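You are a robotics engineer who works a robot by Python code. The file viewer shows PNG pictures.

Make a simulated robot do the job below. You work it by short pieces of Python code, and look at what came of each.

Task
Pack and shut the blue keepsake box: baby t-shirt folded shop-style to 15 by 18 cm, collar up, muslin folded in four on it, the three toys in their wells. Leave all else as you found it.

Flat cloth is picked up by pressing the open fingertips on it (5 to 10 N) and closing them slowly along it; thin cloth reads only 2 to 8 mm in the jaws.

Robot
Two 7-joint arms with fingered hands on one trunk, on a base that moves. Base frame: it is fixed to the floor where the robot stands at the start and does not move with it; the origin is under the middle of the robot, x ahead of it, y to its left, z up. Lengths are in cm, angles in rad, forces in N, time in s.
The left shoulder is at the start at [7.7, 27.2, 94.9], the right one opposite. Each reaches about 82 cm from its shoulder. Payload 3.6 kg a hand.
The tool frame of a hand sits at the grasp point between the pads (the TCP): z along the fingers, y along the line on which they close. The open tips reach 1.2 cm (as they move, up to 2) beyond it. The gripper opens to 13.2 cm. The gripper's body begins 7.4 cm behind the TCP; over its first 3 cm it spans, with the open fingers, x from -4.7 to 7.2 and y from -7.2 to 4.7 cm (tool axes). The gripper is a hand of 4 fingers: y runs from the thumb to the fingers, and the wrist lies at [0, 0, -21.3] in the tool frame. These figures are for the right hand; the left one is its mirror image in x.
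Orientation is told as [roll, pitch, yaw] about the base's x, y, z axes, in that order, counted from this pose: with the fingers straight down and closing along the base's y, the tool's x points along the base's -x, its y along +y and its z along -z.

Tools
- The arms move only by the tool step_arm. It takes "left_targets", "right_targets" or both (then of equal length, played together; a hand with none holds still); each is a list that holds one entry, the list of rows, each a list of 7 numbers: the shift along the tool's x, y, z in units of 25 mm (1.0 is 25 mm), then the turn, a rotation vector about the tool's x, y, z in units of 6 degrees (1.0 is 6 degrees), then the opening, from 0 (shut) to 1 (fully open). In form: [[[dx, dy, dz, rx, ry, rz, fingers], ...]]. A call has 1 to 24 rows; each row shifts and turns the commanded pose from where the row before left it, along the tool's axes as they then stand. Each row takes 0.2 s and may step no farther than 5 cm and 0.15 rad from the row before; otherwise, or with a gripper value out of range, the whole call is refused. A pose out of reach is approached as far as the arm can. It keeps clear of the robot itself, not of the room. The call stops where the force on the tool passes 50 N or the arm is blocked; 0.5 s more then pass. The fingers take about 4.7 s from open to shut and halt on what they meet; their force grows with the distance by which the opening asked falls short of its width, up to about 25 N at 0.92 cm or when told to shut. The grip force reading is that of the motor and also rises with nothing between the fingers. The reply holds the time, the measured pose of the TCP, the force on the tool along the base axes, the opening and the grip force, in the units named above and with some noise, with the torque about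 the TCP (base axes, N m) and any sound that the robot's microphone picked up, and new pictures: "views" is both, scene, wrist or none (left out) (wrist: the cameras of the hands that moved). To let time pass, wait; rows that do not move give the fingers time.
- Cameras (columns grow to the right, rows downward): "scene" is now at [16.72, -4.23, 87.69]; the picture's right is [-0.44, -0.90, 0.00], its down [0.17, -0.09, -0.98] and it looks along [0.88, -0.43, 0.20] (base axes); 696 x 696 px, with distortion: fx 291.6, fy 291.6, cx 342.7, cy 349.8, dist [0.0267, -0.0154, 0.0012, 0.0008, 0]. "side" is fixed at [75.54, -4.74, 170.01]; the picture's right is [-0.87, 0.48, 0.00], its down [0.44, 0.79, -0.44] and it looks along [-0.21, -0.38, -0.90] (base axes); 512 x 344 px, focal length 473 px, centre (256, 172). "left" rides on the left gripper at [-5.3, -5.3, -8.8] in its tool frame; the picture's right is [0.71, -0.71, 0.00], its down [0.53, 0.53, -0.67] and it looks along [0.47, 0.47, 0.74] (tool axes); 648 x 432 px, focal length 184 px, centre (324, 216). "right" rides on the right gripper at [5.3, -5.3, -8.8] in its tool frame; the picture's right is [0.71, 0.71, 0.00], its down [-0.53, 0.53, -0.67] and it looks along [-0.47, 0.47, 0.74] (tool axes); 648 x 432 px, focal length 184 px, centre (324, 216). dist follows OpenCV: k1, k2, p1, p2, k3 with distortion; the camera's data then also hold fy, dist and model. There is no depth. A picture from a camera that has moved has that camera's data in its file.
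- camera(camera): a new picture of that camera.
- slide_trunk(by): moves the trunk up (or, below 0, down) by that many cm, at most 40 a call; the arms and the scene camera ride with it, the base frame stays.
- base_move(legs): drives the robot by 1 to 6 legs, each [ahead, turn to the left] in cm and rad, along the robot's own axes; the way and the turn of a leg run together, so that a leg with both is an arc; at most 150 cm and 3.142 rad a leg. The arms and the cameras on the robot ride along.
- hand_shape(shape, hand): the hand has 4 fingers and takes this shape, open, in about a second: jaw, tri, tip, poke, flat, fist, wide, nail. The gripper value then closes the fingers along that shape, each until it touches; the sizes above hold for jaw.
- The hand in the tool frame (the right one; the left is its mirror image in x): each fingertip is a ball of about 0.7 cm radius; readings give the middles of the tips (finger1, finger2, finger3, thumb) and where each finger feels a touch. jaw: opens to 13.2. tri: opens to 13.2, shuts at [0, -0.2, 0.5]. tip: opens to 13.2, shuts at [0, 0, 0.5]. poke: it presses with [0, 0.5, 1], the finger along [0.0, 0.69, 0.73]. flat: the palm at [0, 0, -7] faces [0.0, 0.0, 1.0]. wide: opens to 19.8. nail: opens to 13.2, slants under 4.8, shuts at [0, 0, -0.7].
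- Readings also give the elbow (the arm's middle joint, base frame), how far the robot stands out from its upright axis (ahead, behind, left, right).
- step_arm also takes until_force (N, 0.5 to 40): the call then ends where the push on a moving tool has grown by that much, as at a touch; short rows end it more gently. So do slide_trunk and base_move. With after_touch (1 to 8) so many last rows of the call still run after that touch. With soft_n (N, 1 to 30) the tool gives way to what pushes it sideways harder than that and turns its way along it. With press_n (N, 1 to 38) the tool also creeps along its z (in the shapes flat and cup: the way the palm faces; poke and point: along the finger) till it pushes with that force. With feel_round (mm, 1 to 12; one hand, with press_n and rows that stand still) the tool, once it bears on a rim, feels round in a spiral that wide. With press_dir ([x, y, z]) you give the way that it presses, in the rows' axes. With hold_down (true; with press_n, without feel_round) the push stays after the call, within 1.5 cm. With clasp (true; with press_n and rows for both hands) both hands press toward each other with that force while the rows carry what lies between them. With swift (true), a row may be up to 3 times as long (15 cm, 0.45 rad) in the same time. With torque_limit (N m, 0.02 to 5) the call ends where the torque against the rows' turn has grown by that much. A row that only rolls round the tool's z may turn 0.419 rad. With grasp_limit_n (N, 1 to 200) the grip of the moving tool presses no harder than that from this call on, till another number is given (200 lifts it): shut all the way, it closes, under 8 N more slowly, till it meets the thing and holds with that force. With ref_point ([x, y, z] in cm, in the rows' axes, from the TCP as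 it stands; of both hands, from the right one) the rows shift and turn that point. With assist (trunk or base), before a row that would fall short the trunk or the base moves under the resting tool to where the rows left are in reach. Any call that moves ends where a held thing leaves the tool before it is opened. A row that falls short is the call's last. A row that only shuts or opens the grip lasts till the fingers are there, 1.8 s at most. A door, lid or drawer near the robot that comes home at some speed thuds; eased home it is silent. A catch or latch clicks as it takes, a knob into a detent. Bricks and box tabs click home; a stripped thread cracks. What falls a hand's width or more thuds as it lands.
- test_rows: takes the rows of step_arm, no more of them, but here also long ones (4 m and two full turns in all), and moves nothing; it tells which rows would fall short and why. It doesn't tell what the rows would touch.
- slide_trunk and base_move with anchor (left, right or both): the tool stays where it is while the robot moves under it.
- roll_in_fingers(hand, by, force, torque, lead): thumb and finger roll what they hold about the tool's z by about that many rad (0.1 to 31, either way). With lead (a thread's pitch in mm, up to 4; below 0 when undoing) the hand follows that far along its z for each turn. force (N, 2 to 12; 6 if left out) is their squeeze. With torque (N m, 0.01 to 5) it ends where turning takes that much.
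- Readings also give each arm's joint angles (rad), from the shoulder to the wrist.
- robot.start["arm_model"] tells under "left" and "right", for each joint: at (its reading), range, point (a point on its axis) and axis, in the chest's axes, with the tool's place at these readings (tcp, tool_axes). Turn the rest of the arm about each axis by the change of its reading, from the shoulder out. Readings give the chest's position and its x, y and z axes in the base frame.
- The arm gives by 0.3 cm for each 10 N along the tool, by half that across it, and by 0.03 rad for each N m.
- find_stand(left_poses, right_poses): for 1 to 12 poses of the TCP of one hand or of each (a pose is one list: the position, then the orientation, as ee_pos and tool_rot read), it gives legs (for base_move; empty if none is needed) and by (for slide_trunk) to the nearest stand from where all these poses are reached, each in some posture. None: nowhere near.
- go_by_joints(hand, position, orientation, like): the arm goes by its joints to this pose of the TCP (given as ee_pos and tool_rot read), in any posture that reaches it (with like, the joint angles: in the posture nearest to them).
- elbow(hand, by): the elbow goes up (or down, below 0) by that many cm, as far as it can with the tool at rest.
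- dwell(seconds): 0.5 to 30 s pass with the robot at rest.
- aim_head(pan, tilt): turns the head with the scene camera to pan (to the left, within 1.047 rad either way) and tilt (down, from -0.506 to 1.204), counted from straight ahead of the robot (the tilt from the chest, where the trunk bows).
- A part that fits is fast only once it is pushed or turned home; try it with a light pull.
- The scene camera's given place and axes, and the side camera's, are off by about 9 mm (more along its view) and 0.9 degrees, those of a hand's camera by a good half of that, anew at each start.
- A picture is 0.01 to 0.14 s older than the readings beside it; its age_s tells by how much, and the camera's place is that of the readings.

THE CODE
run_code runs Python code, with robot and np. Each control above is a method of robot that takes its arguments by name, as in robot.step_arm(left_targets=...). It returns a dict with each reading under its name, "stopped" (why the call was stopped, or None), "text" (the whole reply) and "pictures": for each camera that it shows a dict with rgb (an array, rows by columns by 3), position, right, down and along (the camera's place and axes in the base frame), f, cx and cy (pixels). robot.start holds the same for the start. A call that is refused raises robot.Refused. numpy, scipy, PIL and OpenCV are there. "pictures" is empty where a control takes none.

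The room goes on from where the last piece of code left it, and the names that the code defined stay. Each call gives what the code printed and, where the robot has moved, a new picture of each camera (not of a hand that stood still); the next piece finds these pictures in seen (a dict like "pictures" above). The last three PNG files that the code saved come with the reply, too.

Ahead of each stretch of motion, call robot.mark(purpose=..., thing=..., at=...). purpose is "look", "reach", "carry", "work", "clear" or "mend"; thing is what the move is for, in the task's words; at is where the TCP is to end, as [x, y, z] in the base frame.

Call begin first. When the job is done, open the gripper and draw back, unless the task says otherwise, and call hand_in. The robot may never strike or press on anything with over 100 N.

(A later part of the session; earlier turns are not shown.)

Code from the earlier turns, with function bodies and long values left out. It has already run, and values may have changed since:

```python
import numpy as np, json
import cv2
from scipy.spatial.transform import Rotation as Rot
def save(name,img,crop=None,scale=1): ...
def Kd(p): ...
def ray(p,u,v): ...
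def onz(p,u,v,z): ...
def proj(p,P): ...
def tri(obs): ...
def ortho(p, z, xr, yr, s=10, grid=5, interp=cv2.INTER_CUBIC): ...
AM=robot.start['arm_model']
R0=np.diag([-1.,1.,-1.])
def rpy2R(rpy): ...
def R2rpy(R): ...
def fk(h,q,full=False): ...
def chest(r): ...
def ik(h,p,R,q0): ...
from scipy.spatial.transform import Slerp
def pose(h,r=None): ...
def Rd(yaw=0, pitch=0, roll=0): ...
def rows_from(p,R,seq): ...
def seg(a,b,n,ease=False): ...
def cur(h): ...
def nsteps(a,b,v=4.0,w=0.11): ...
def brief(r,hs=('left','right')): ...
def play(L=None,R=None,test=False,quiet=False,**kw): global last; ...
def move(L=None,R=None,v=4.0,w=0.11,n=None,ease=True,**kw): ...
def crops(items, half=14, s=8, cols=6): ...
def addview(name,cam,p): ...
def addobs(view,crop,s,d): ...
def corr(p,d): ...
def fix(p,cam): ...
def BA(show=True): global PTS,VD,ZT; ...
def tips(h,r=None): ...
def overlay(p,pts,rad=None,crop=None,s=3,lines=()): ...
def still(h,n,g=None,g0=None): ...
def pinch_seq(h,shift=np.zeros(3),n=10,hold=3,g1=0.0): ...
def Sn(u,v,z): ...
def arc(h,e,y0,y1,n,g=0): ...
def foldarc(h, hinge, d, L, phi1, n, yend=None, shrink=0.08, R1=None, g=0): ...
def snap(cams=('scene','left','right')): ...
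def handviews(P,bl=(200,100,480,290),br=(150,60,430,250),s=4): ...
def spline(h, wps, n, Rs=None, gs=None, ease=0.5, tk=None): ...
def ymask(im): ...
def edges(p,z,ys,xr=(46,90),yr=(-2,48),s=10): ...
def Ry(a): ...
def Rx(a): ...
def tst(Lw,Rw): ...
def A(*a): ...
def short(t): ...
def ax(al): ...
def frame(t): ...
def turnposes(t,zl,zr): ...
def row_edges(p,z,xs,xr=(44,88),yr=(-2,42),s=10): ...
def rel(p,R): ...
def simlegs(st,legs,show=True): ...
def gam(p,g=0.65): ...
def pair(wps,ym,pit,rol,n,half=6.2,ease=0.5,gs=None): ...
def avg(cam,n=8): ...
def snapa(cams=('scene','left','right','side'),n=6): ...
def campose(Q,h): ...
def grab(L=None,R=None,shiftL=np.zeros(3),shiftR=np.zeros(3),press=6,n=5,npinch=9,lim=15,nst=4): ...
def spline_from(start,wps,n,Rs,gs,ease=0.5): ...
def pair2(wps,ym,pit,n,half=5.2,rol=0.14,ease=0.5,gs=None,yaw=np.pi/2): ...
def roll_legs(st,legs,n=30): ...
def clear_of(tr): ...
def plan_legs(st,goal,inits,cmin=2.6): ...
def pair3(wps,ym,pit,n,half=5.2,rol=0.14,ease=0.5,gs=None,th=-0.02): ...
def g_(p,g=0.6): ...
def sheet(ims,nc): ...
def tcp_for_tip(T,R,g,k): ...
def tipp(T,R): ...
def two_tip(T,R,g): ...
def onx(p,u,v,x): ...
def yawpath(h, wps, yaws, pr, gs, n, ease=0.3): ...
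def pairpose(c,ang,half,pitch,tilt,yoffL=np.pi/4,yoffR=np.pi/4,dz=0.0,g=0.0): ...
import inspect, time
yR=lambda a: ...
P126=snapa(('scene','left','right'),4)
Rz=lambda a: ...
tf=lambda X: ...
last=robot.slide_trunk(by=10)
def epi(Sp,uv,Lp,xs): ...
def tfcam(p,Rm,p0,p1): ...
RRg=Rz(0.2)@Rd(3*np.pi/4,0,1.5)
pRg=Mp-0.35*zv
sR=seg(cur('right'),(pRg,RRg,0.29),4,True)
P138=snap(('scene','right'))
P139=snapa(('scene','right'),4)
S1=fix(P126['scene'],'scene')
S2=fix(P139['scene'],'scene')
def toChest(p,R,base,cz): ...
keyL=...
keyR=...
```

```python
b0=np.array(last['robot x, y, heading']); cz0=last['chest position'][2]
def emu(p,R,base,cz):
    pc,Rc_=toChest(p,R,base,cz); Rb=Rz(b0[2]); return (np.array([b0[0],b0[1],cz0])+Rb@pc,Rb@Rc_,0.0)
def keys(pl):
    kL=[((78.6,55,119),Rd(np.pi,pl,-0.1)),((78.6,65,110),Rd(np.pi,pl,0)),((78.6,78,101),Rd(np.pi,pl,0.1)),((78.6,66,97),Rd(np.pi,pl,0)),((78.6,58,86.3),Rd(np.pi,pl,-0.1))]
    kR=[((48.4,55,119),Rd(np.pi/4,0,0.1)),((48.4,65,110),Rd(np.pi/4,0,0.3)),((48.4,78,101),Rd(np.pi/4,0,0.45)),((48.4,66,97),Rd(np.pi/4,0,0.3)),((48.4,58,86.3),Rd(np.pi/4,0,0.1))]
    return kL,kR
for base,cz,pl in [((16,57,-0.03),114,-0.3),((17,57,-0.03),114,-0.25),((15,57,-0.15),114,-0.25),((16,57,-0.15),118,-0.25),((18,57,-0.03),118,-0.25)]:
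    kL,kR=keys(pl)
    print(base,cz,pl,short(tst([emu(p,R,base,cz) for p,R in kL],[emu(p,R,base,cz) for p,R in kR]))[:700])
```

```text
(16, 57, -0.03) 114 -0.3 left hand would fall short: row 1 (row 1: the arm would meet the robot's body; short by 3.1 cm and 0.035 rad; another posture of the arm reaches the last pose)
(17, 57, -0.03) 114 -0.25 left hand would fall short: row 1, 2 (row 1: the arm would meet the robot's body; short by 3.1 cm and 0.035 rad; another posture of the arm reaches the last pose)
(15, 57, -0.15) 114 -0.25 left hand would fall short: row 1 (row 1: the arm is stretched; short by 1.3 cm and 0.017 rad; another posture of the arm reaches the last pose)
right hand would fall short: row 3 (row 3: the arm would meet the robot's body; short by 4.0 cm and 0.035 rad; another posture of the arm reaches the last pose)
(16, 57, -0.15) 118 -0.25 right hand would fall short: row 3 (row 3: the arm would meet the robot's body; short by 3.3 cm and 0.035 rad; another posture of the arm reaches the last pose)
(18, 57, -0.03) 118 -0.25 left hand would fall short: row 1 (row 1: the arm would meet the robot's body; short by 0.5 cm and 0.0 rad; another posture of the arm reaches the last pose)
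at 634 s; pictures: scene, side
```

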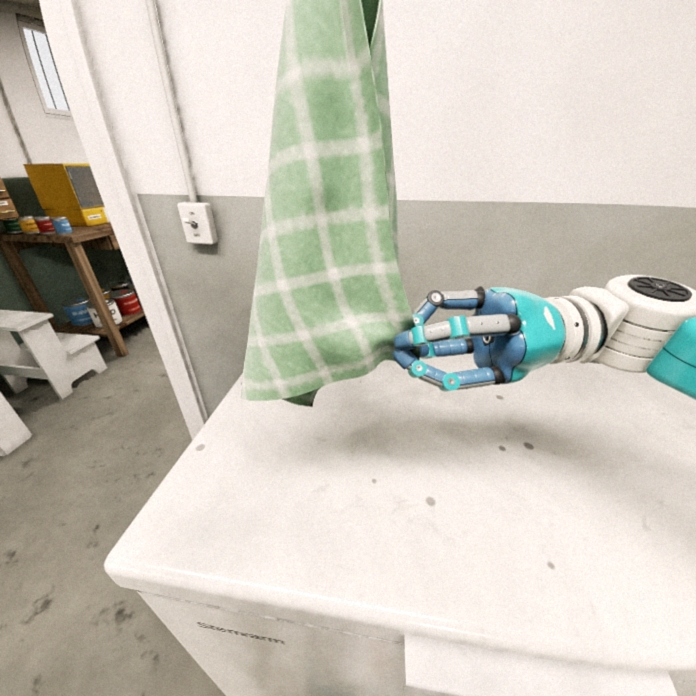

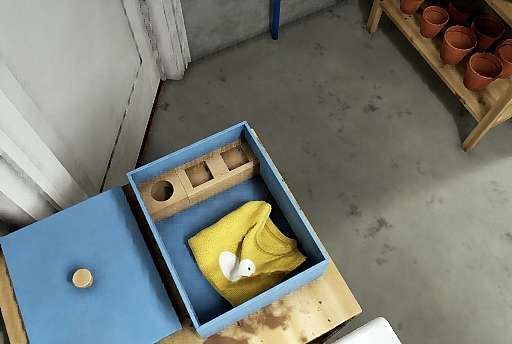

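```python
def keys(pl):
    kL=[((78.6,55,119),Rd(np.pi,pl,-0.35)),((78.6,65,110),Rd(np.pi,pl,-0.2)),((78.6,78,101),Rd(np.pi,pl,-0.1)),((78.6,66,97),Rd(np.pi,pl,-0.1)),((78.6,58,86.3),Rd(np.pi,pl,-0.3))]
    kR=[((48.4,55,119),Rd(np.pi/4,0,0.3)),((48.4,65,110),Rd(np.pi/4,0,0.35)),((48.4,78,101),Rd(np.pi/4,0,0.45)),((48.4,66,97),Rd(np.pi/4,0,0.3)),((48.4,58,86.3),Rd(np.pi/4,0,0.0))]
    return kL,kR
for base,cz,pl in [((17,57,-0.03),118,-0.2),((17,57,-0.03),122,-0.25),((18,57,-0.03),122,-0.15)]:
    kL,kR=keys(pl)
    print(base,cz,pl,short(tst([emu(p,R,base,cz) for p,R in kL],[emu(p,R,base,cz) for p,R in kR]))[:500])
for base,cz in [((17,57,-0.03),118),((8,57,-0.03),118),((2,57,-0.03),118),((2,57,-0.03),110)]:
  for toe in (0.3,0.6):
    kL=[((48.5,75,100),Rd(np.pi*0.75,-0.5,-0.3)),((48.5,71,84.5),Rz(-toe)@Rd(3*np.pi/4,-1.5,0))]
    kR=[((48.5,54,100),Rd(np.pi/4,-0.5,0.3)),((48.5,58,84.5),Rz(toe)@Rd(np.pi/4,-1.5,0))]
    print(base,cz,toe,short(tst([emu(p,R,base,cz) for p,R in kL],[emu(p,R,base,cz) for p,R in kR]))[:500])
```

```text
(17, 57, -0.03) 118 -0.2 every row is in reach
(17, 57, -0.03) 122 -0.25 every row is in reach
(18, 57, -0.03) 122 -0.15 every row is in reach
(17, 57, -0.03) 118 0.3 left hand would fall short: row 1, 2 (row 1: joint 3, 4, 7 at its end (1 is at the shoulder); short by 8.0 cm and 0.227 rad; another posture of the arm reaches the last pose)
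right hand would fall short: row 2 (row 2: the arm would meet the robot's body; short by 10.7 cm and 0.663 rad; another posture of the arm reaches the last pose)
(17, 57, -0.03) 118 0.6 left hand would fall short: row 1, 2 (row 1: joint 3, 4, 7 at its end (1 is at the shoulder); short by 8.0 cm and 0.227 rad; another posture of the arm reaches the last pose)
(8, 57, -0.03) 118 0.3 left hand would fall short: row 2 (row 2: joint 4, 5 at its end (1 is at the shoulder); short by 10.3 cm and 0.646 rad; another posture of the arm reaches the last pose)
(8, 57, -0.03) 118 0.6 every row is in reach
(2, 57, -0.03) 118 0.3 left hand would fall short: row 2 (row 2: joint 5 at its end (1 is at the shoulder); short by 9.6 cm and 0.611 rad; another posture of the arm reaches the last pose)
(2, 57, -0.03) 118 0.6 every row is in reach
(2, 57, -0.03) 110 0.3 left hand would fall short: row 2 (row 2: joint 5 at its end (1 is at the shoulder); short by 8.1 cm and 0.506 rad; another posture of the arm reaches the last pose)
(2, 57, -0.03) 110 0.6 every row is in reach
at 638 s; pictures: scene, side
```

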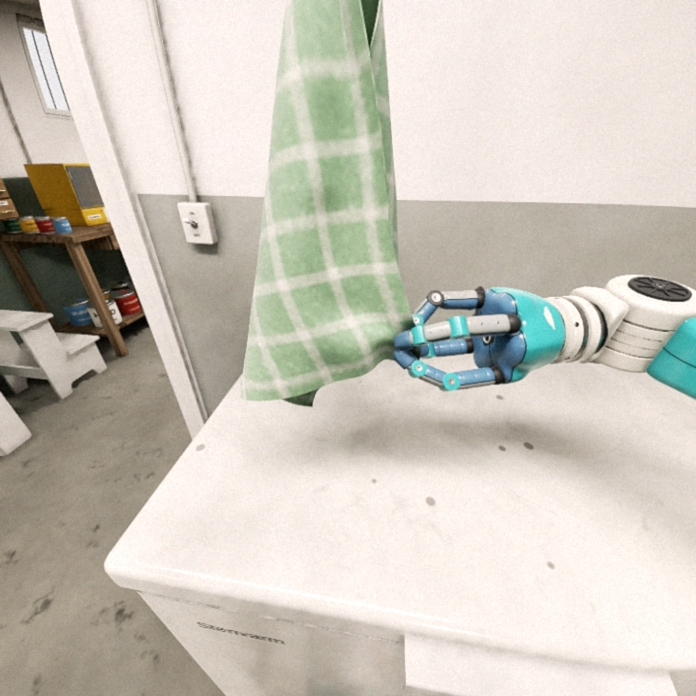

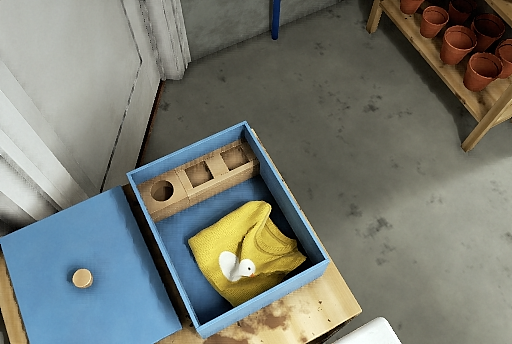

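```python
RLf=Rd(np.pi,-0.18,-0.35); RRf=Rd(np.pi/4,0,0.3)
pLf=np.array([83.0,55,132.]); pRf=np.array([53.2,55,132.])
N=20
sl=Slerp([0,1],Rot.from_matrix([pose('right')[1],RRf]))
sR=spline('right',[[56.5,47.5,117.5],pRf],N,Rs=[sl(0.5).as_matrix(),RRf],tk=[1,2],ease=0.4)
sL=spline('left',[[73.5,59,137],pLf],N,Rs=[Rd(3.08,-0.14,-0.3),RLf],tk=[1,2],ease=0.4)
print([round(float(np.linalg.norm(a[0]-b[0])),1) for a,b in zip(sR,sL)])
rows=np.array(rows_from(*pose('right'),sR)); print(np.linalg.norm(rows[:,3:6],axis=1).max()*np.pi/30)
t=short(tst(sL,sR)); print(t)
if t.startswith('every'):
    robot.mark(purpose='work',thing='muslin',at=pRf.tolist())
    play(L=sL,R=sR)
    if last['left_width']>0.6 and last['right_width']>0.5 and not last['stopped']:
        last=robot.base_move(legs=[[-4.8,0.01]]); 
        last=robot.slide_trunk(by=-11); brief(last)
    P140=snapa(('scene','left','right'),4)
    save('a',P140['left'],scale=1.5); save('b',P140['right'],scale=1.5)
    print(last['left_fingertips'],last['right_fingertips'])
```

```text
[30.7, 30.4, 30.2, 29.9, 29.7, 29.4, 29.1, 28.8, 28.6, 28.3, 28.0, 27.7, 27.4, 27.3, 27.3, 27.5, 27.9, 28.4, 29.1, 29.8]
0.12312123852094783
every row is in reach
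t 644.9 stopped None base [22.29, 57.02, -0.034] chest [22.33, 56.89, 131.9]
  left [83.03, 55.03, 132.11] [0.354, 0.183, 3.138] F [-1.3, -0.1, -1.5] w 1.52 gf 18.2 q [1.981, 0.342, -1.606, 0.581, -0.899, 1.368, 2.201]
  right [53.28, 54.93, 132.0] [0.216, -0.214, 0.763] F [1.1, 0.1, -1.3] w 1.0 gf 18.0 q [1.742, 0.686, -0.925, 1.951, -1.197, 1.546, 2.482]
  > left joints allow a turn about the tool's z of: [5.236, -0.873]
  > right joints allow a turn about the tool's z of: [1.745, -5.585]
  > stops so far: 1
t 648.3 stopped None base [17.46, 56.64, -0.029] chest [17.64, 56.99, 120.89]
  left [78.11, 55.74, 121.21] [0.354, 0.183, -3.136] F [-1.1, 0.0, -1.8] w 1.52 gf 18.3 q [1.96, 0.36, -1.484, 0.614, -1.025, 1.395, 2.239]
  right [48.41, 55.35, 121.09] [0.218, -0.213, 0.772] F [1.0, 0.1, -1.2] w 1.0 gf 17.9 q [1.827, 0.737, -1.018, 1.957, -1.138, 1.461, 2.452]
  > stops so far: 1
[[-0.6, -0.01, 0.1], [0.03, 0.74, 0.08], [0.52, -0.03, 0.04], [0.0, -0.92, 0.18]] [[0.8, 0.06, 0.28], [-0.04, 0.82, 0.27], [-0.76, 0.08, 0.26], [0.06, -0.62, 0.29]]
at 649 s; pictures: scene, right, left, side, a.png, b.png
```

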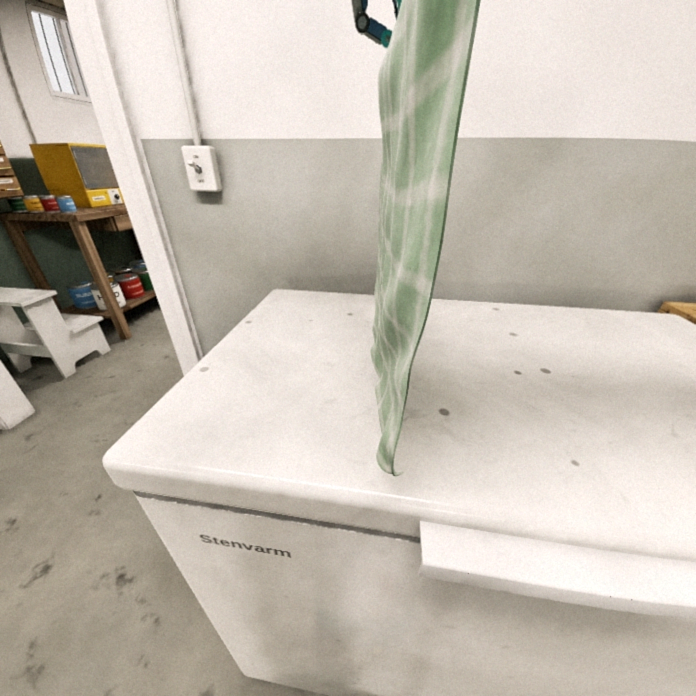

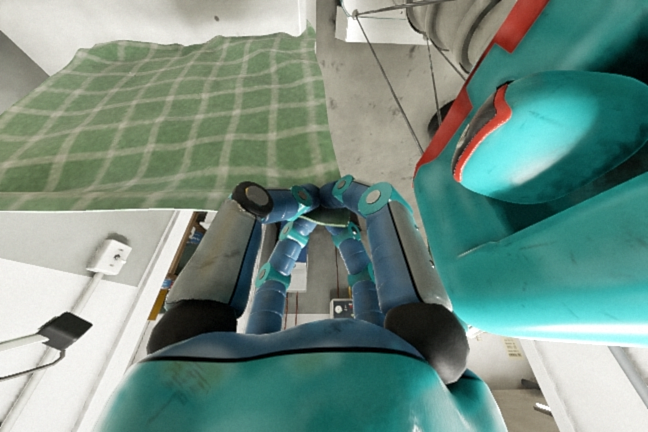

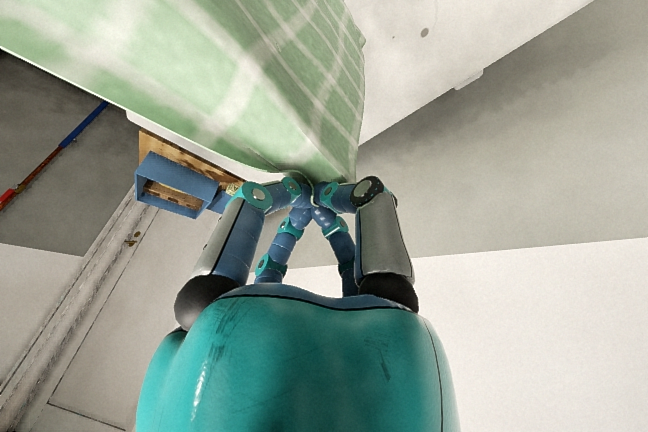

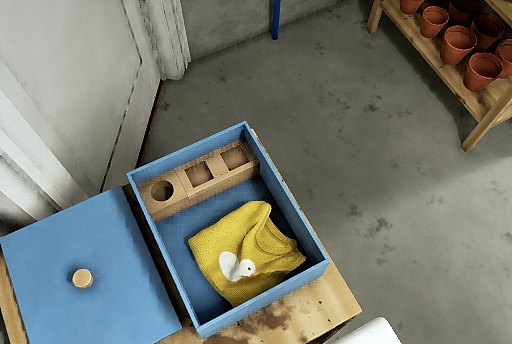

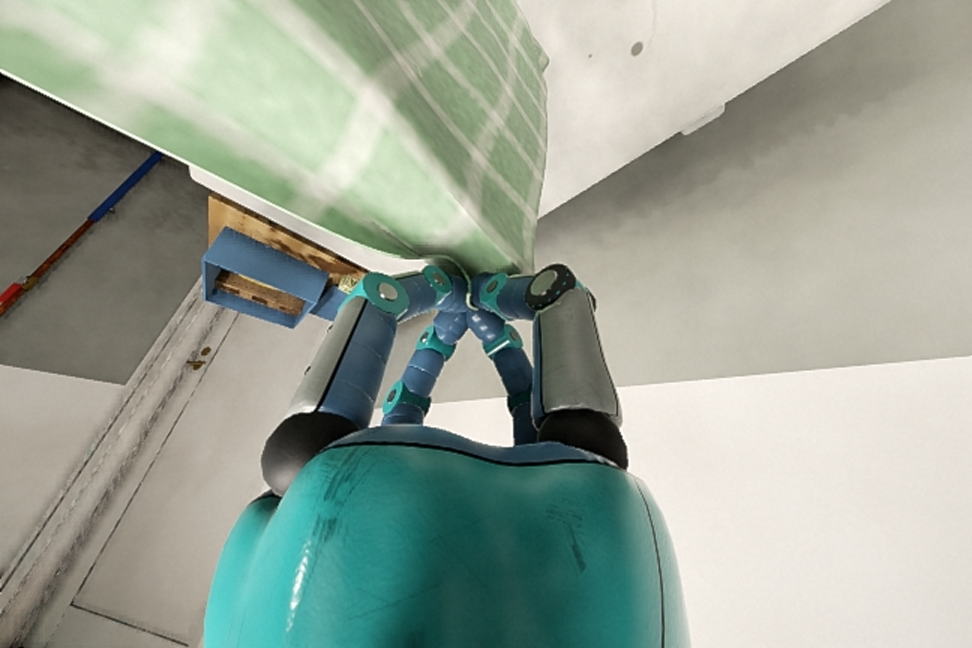

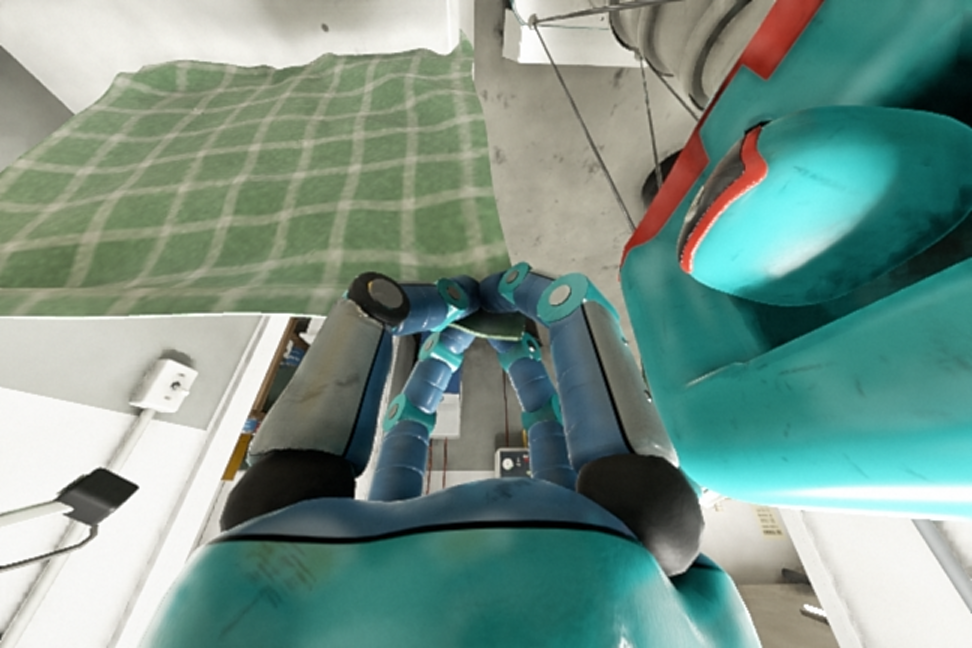

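```python
P141=snapa(('scene','left','right'),4)
S=fix(P141['scene'],'scene'); Lc=fix(P141['left'],'left'); Rc=fix(P141['right'],'right')
save('a',S,crop=(340,300,460,500),scale=5); save('b',Rc,crop=(40,0,360,120),scale=4)
print(tri([(S,401,474.5),(Rc,310,27)]))
print(tri([(S,373,350),(Rc,79,50),(Lc,364,41)]), tri([(Rc,79,50),(Lc,364,41)]))
```

```text
(array([50.02, 54.64, 90.09]), [0.33, 0.33])
(array([84.72, 56.7 , 85.36]), [4.82, 5.25, 2.03]) (array([81.6 , 56.67, 94.91]), [0.44, 0.44])
at 649 s; pictures: a.png, b.png
```

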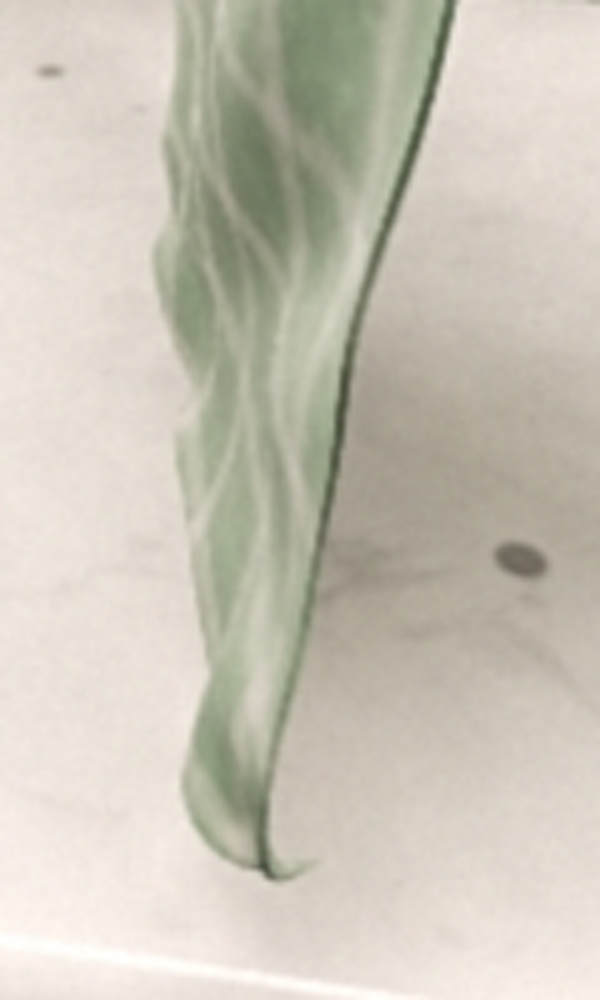

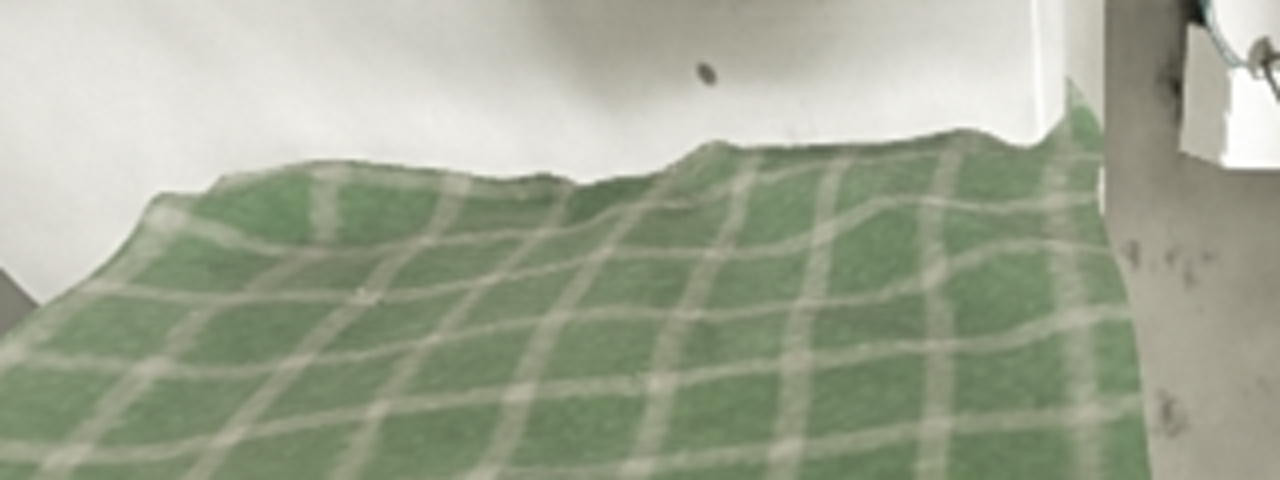

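```python
def planeview(p,o,ax,ay,w,h,s=15,grid=5):
    us=np.arange(0,w,1/s); vs=np.arange(0,h,1/s); U,V=np.meshgrid(us,vs)
    Pw=np.array(o)+U.ravel()[:,None]*np.array(ax)+V.ravel()[:,None]*np.array(ay)-np.array(p['position'])
    C=np.stack([Pw@np.array(p['right']),Pw@np.array(p['down']),Pw@np.array(p['along'])],1)
    K,d=Kd(p); zc=np.where(C[:,2]>1e-3,C[:,2],np.nan); x=C[:,0]/zc;y=C[:,1]/zc;r2=x*x+y*y
    rad=1+d[0]*r2+d[1]*r2**2
    u=K[0,0]*x*rad+K[0,2]; v=K[1,1]*y*rad+K[1,2]; bad=~np.isfinite(u)|(r2>6); u[bad]=-10; v[bad]=-10
    im=cv2.remap(np.ascontiguousarray(p['rgb']),u.reshape(U.shape).astype(np.float32),v.reshape(U.shape).astype(np.float32),cv2.INTER_CUBIC)
    ov=im.copy()
    for a in np.arange(0,w,grid): cv2.line(ov,(int(a*s),0),(int(a*s),im.shape[0]),(255,0,0),1)
    for a in np.arange(0,h,grid): cv2.line(ov,(0,int(a*s)),(im.shape[1],int(a*s)),(255,0,0),1)
    return cv2.addWeighted(im,0.7,ov,0.3,0)
save('a',np.hstack([planeview(Rc,(40,55.5,125),(1,0,0),(0,0,-1),45,45),planeview(Lc,(40,55.5,125),(1,0,0),(0,0,-1),45,45)]))
for uv,uv2 in [((432,290),(326,115)),((410,365),(322,75))]:
    print([ (x,proj(Rc,onx(S,*uv,x))[0].round(0).tolist(),onx(S,*uv,x).round(1).tolist()) for x in (46,47,48,49,50)])
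```

```text
[(46, [344.0, 85.0], [46.0, 55.2, 106.2]), (47, [334.0, 81.0], [47.0, 55.0, 105.9]), (48, [325.0, 77.0], [48.0, 54.8, 105.5]), (49, [315.0, 73.0], [49.0, 54.6, 105.2]), (50, [305.0, 69.0], [50.0, 54.4, 104.8])]
[(46, [342.0, 73.0], [46.0, 55.6, 102.8]), (47, [333.0, 69.0], [47.0, 55.4, 102.1]), (48, [325.0, 64.0], [48.0, 55.3, 101.4]), (49, [316.0, 60.0], [49.0, 55.1, 100.8]), (50, [308.0, 56.0], [50.0, 54.9, 100.1])]
at 649 s; pictures: a.png
```

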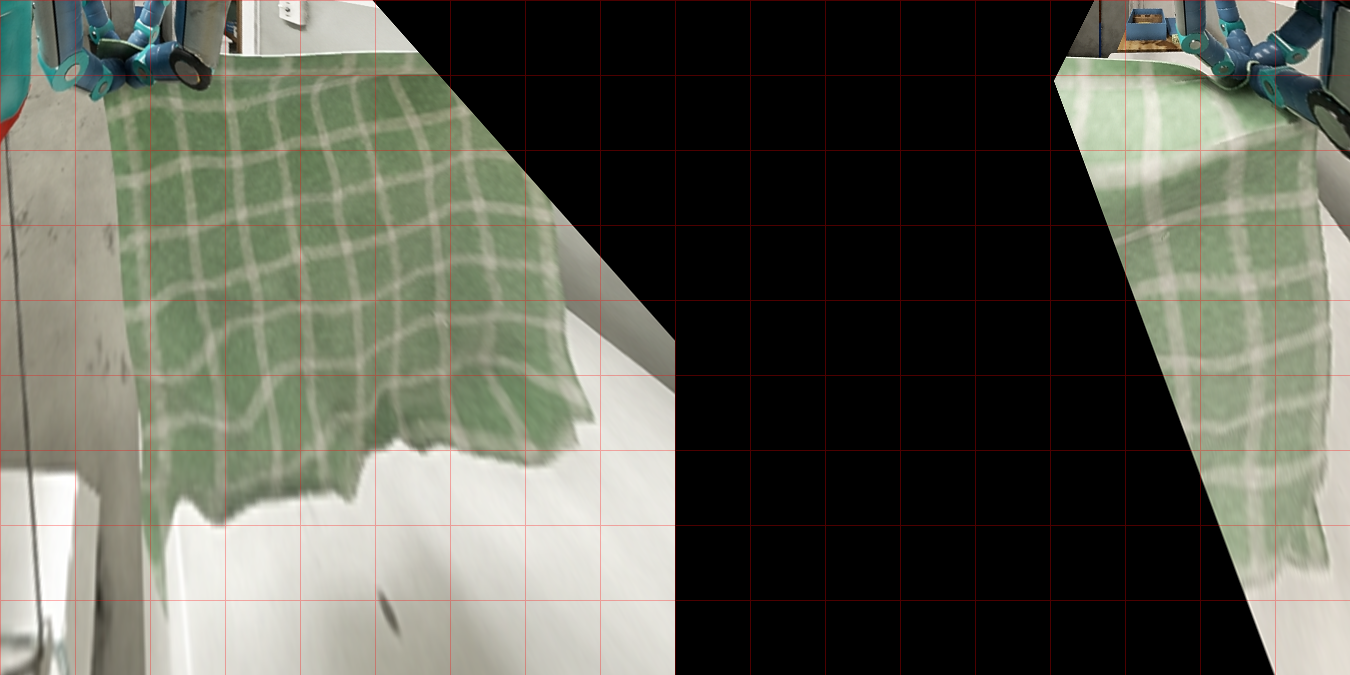

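```python
yz=[(57,116.5),(63,111),(71,105.5),(79,101.5)]
xR,xL=47.4,76.8
sR=spline('right',[[xR,y,z] for y,z in yz],17,Rs=[Rd(np.pi/4,0,r) for r in (0.3,0.35,0.42,0.48)],ease=0.4)
sL=spline('left',[[xL,y+0.2,z-1.0] for y,z in yz],17,Rs=[Rd(np.pi,-0.12,r) for r in (-0.33,-0.2,-0.05,0.1)],ease=0.4)
print([round(float(np.linalg.norm(a[0]-b[0])),1) for a,b in zip(sR,sL)])
t=short(tst(sL,sR)); print(t)
if t.startswith('every'):
    robot.mark(purpose='work',thing='muslin',at=[xR,79,101.5])
    play(L=sL,R=sR)
    P142=snapa(('scene','left','right'),4)
    S=fix(P142['scene'],'scene'); Lc=fix(P142['left'],'left'); Rc=fix(P142['right'],'right')
    save('a',np.hstack([ortho(p,85.2,(40,88),(48,84),14) for p in (S,Rc,Lc)]))
    save('b',S,crop=(0,200,500,620),scale=2)
```

```text
[29.7, 29.6, 29.5, 29.4, 29.4, 29.4, 29.4, 29.4, 29.4, 29.4, 29.4, 29.4, 29.4, 29.4, 29.4, 29.4, 29.4]
every row is in reach
t 653.0 stopped None base [17.46, 56.64, -0.029] chest [17.67, 57.0, 120.89]
  left [76.79, 79.11, 100.4] [-0.098, 0.122, -3.136] F [-0.4, -0.2, -0.4] w 1.52 gf 18.5 q [1.717, 0.756, -1.803, 1.227, -1.332, 1.23, 2.36]
  right [47.42, 79.03, 101.4] [0.354, -0.332, 0.726] F [-0.2, -0.1, -1.0] w 1.0 gf 17.9 q [1.676, 0.021, -1.346, 1.497, -1.667, 1.012, 2.588]
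  > left joints allow a turn about the tool's z of: [5.236, -0.698]
  > right joints allow a turn about the tool's z of: [0.349, -5.585]
  > stops so far: 1
at 653 s; pictures: scene, right, left, side, a.png, b.png
```

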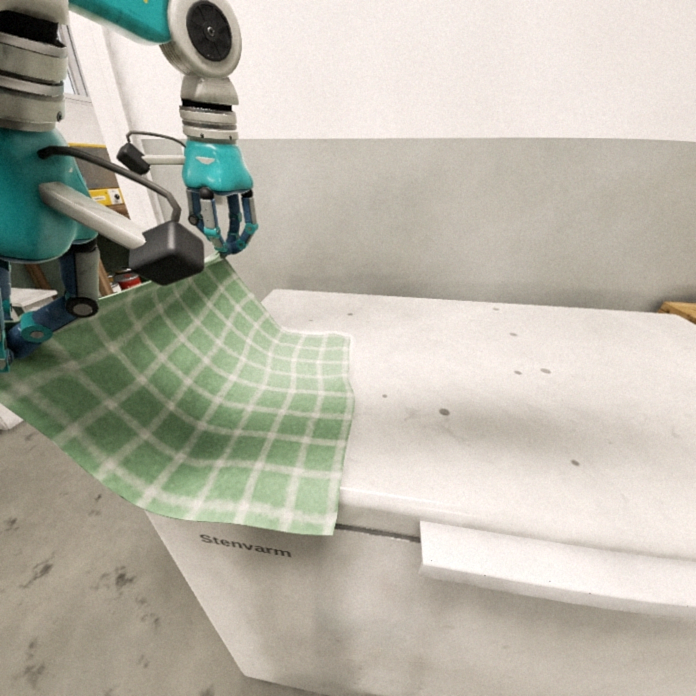

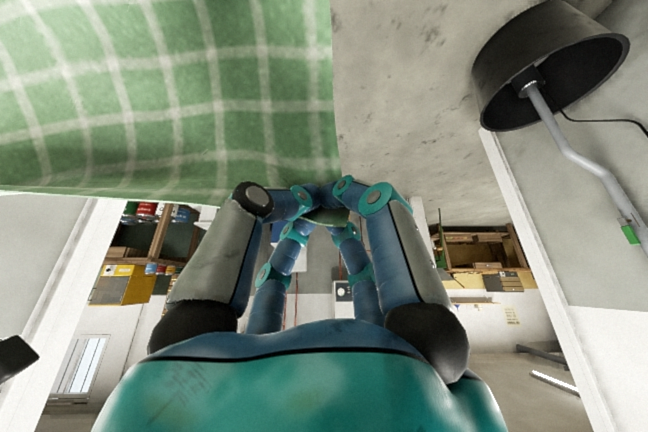

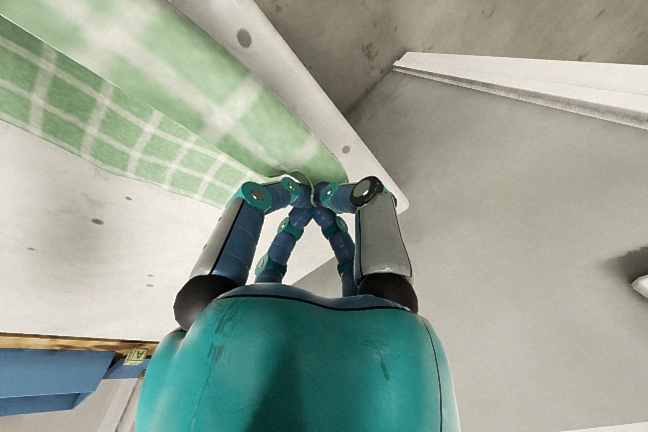

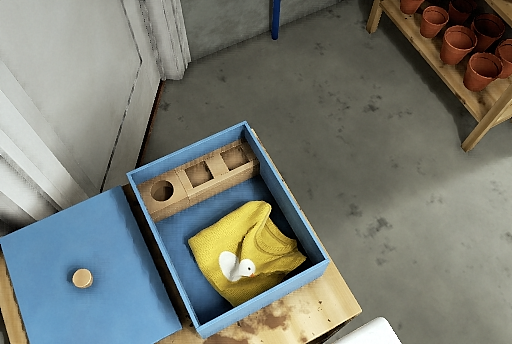

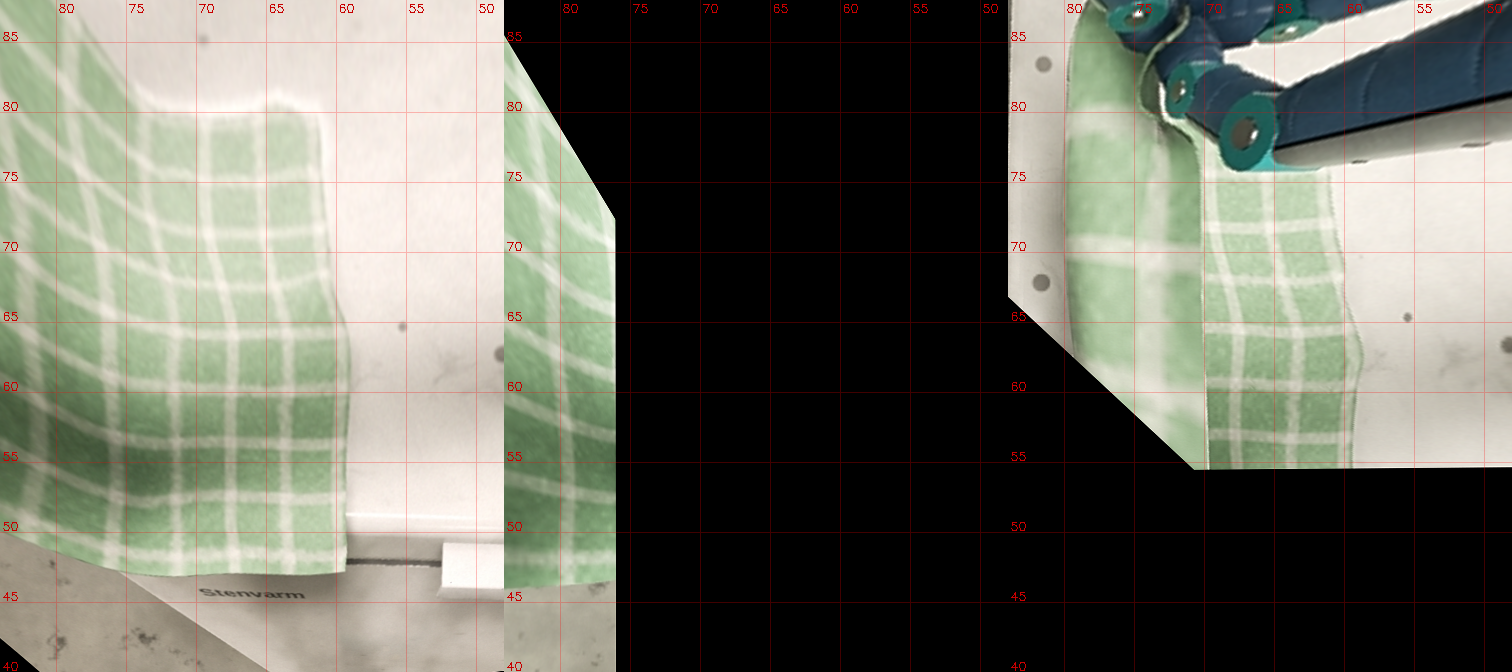

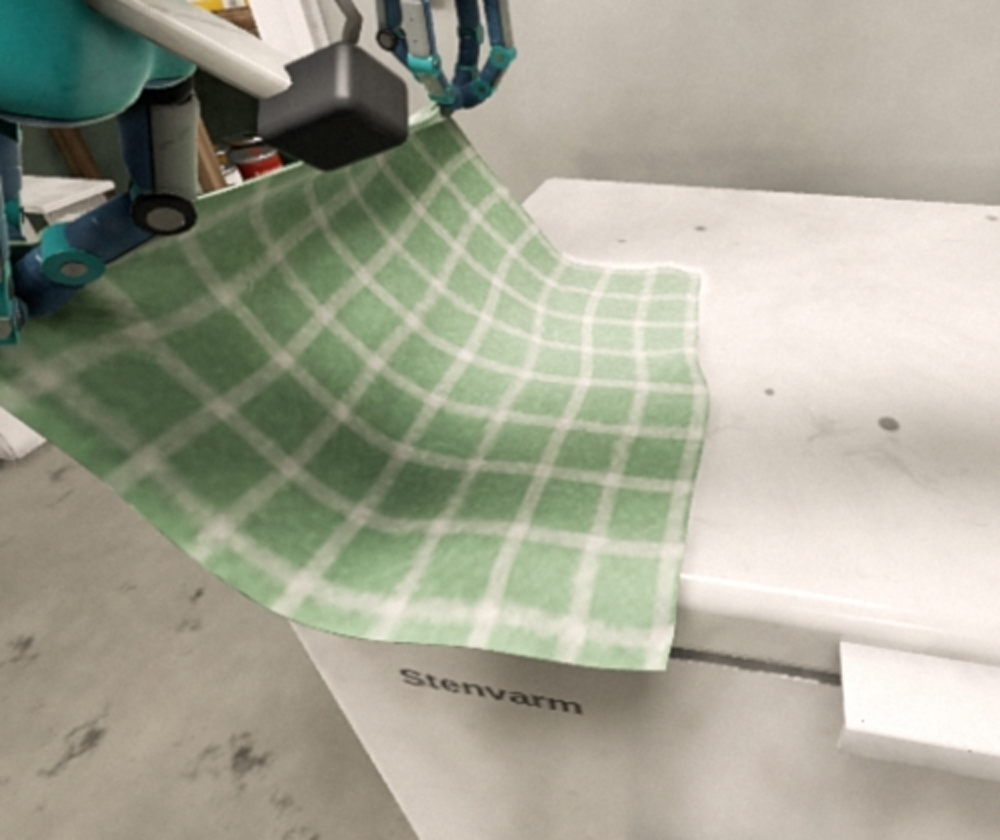

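```python
wR=[[48,73.5,100],[48.7,67.5,96],[49.0,63.3,90.7],[49.1,62.0,87.2]]
wL=[[77.3,74,99.3],[77.9,68.3,95.7],[78.2,64.3,90.6],[78.3,63.0,87.2]]
sR=spline('right',wR,15,Rs=[Rd(np.pi/4,0,r) for r in (0.48,0.48,0.48,0.48)],ease=0.5)
sL=spline('left',wL,15,Rs=[Rd(np.pi,p_,r) for p_,r in ((-0.14,0.1),(-0.17,0.1),(-0.2,0.1),(-0.22,0.1))],ease=0.5)
t=short(tst(sL,sR)); print(t)
if t.startswith('every'):
    robot.mark(purpose='work',thing='muslin',at=wR[-1])
    play(L=sL,R=sR)
    P143=snapa(('scene','left','right'),4)
    S=fix(P143['scene'],'scene'); Lc=fix(P143['left'],'left'); Rc=fix(P143['right'],'right')
    save('a',np.hstack([ortho(p,85.5,(40,88),(50,86),14) for p in (S,Rc,Lc)]))
    save('b',S,crop=(80,260,480,600),scale=2.7)
```

```text
every row is in reach
t 656.4 stopped None base [17.46, 56.64, -0.029] chest [17.67, 56.98, 120.93]
  left [78.23, 62.98, 87.12] [-0.097, 0.218, 3.138] F [-0.2, -0.3, -0.3] w 1.52 gf 18.1 q [1.532, 0.168, -1.833, 0.698, -1.438, 1.082, 2.47]
  right [49.06, 61.97, 87.18] [0.356, -0.33, 0.728] F [-0.3, 0.1, -0.9] w 1.0 gf 17.4 q [1.332, 0.44, -1.614, 1.892, -1.993, 0.81, 2.581]
  > left joints allow a turn about the tool's z of: [5.411, -0.524]
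  > right joints allow a turn about the tool's z of: [1.222, -6.283]
  > stops so far: 1
at 656 s; pictures: scene, right, left, side, a.png, b.png
```

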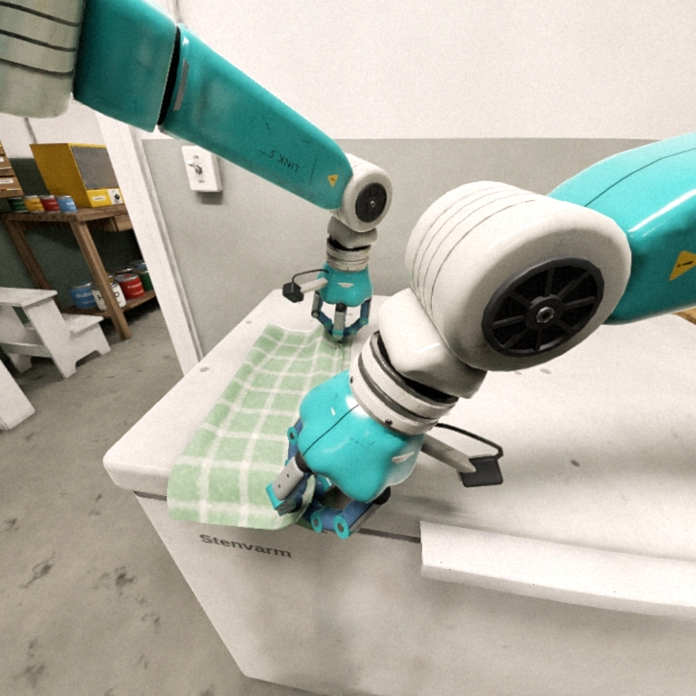

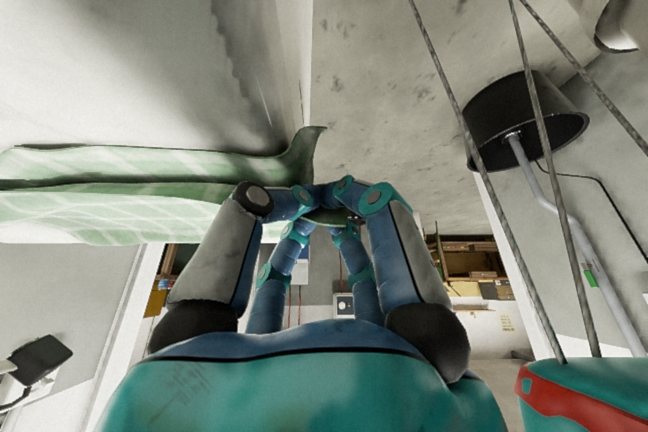

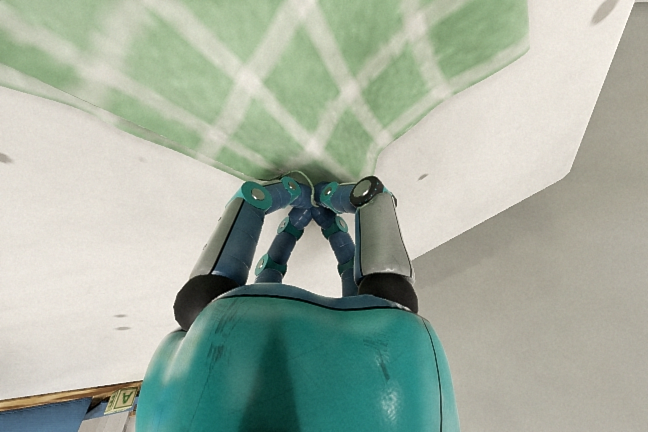

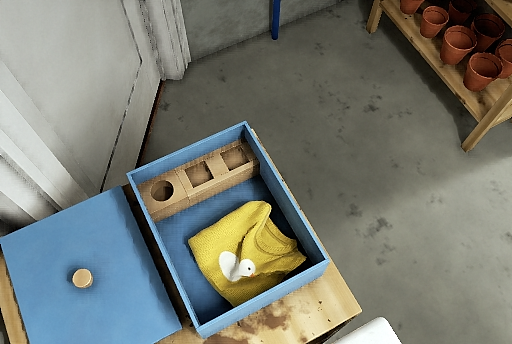

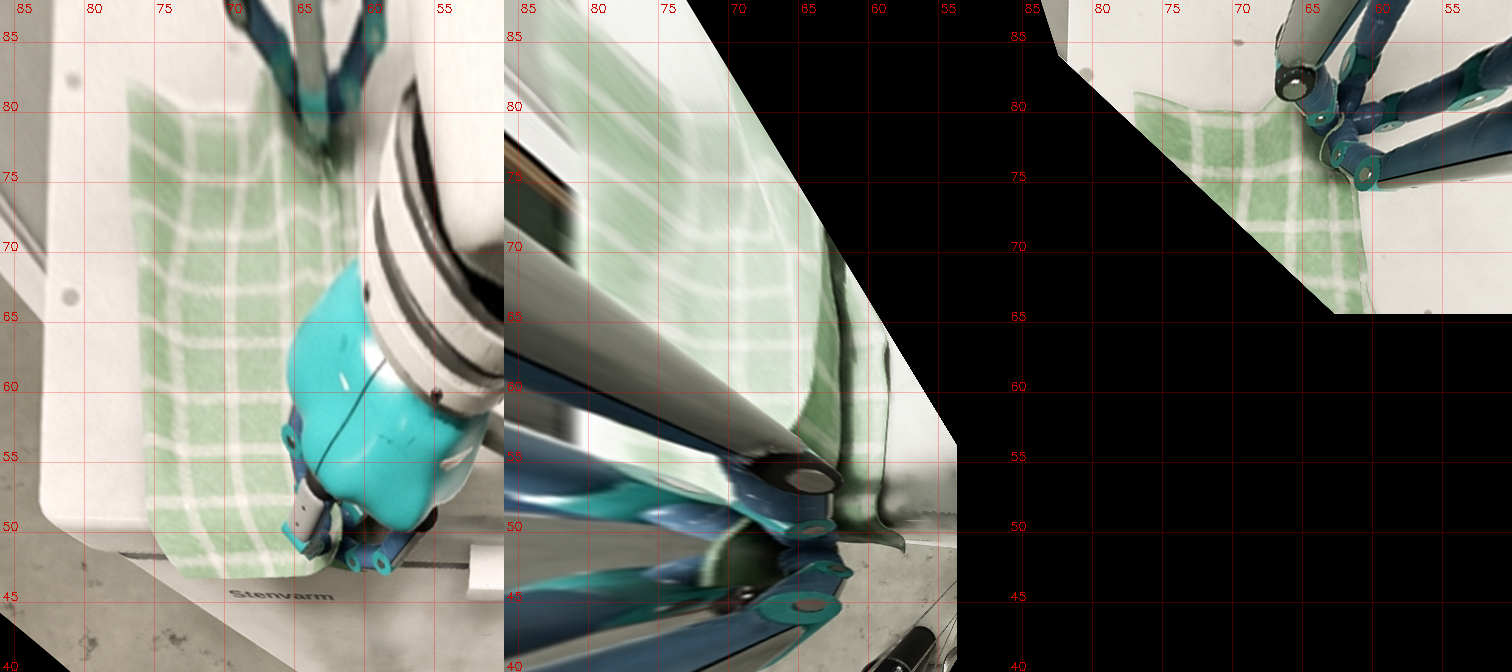

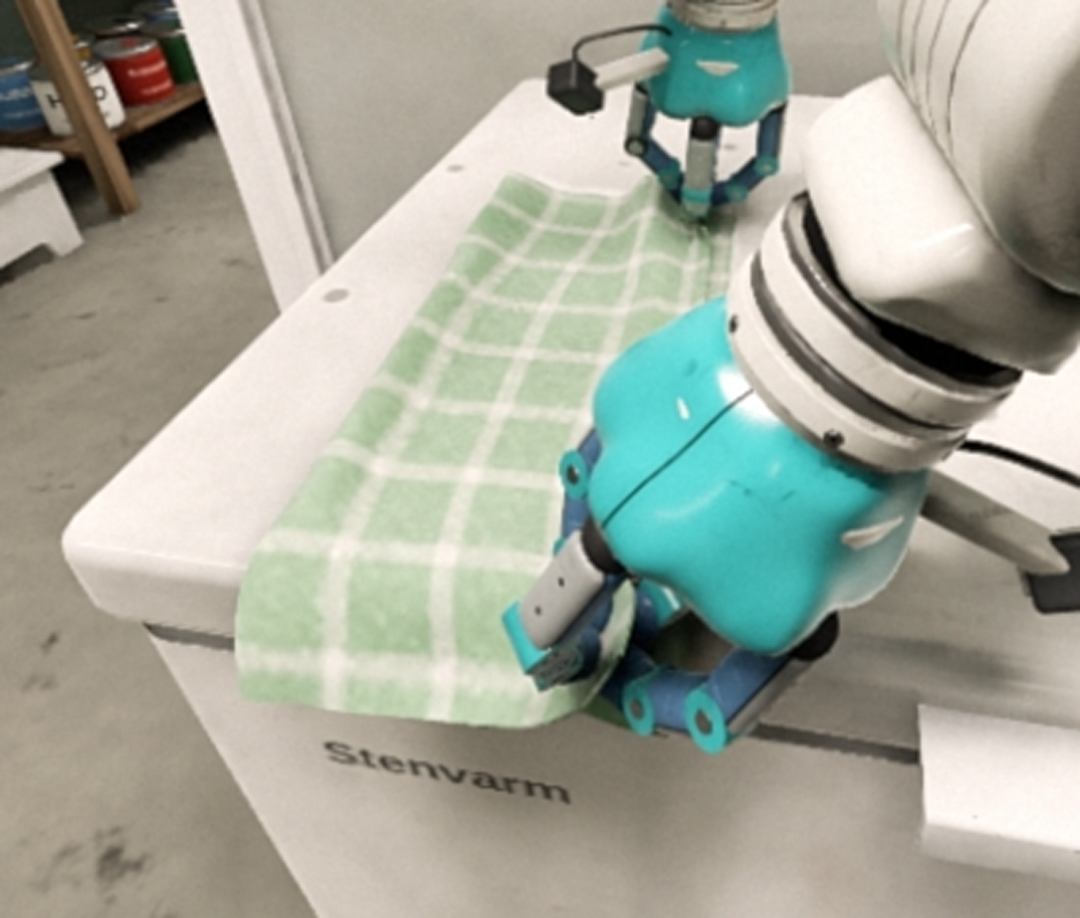

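```python
pl,Rl,_=cur('left'); pr,Rr,_=cur('right')
offs=[(0,0,-0.3,0.15),(0,-0.2,-0.4,0.25),(0,-0.9,-0.4,0.3),(0,-2.0,-0.3,0.3),(0,-3.3,0.0,0.3),(0,-4.3,1.0,0.3),(0,-4.8,3.0,0.3),(0,-4.8,5.5,0.3),(0,-4.5,8,0.3)]
sL=[(pl+np.array(o[:3])*[1,0.75,1],Rl,o[3]) for o in offs]; sR=[(pr+np.array(o[:3]),Rr,o[3]) for o in offs]
t=short(tst(sL,sR)); print(t)
if t.startswith('every'):
    robot.mark(purpose='clear',thing='muslin',at=sR[-1][0].tolist())
    play(L=sL,R=sR)
    P144=snapa(('scene','left','right'),4)
    S=fix(P144['scene'],'scene'); Lc=fix(P144['left'],'left'); Rc=fix(P144['right'],'right')
    save('a',np.hstack([ortho(p,85.5,(40,88),(50,86),14) for p in (S,Rc,Lc)]))
    save('b',S,crop=(80,260,480,600),scale=2.7)
    save('c',Rc,scale=2)
```

```text
every row is in reach
t 658.7 stopped None base [17.46, 56.64, -0.029] chest [17.68, 56.98, 120.87]
  left [78.19, 59.61, 95.14] [-0.099, 0.218, 3.138] F [0.2, 0.0, -0.3] w 4.08 gf 0.0 q [1.674, 0.161, -1.772, 0.705, -1.384, 1.215, 2.475]
  right [49.01, 57.46, 95.2] [0.356, -0.33, 0.726] F [-0.1, 0.1, -1.3] w 4.0 gf 0.0 q [1.452, 0.656, -1.527, 2.114, -1.827, 0.866, 2.564]
  > left joints allow a turn about the tool's z of: [5.411, -0.524]
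  > right joints allow a turn about the tool's z of: [0.524, -6.283]
  > stops so far: 1
at 659 s; pictures: scene, right, left, side, a.png, b.png, c.png
```

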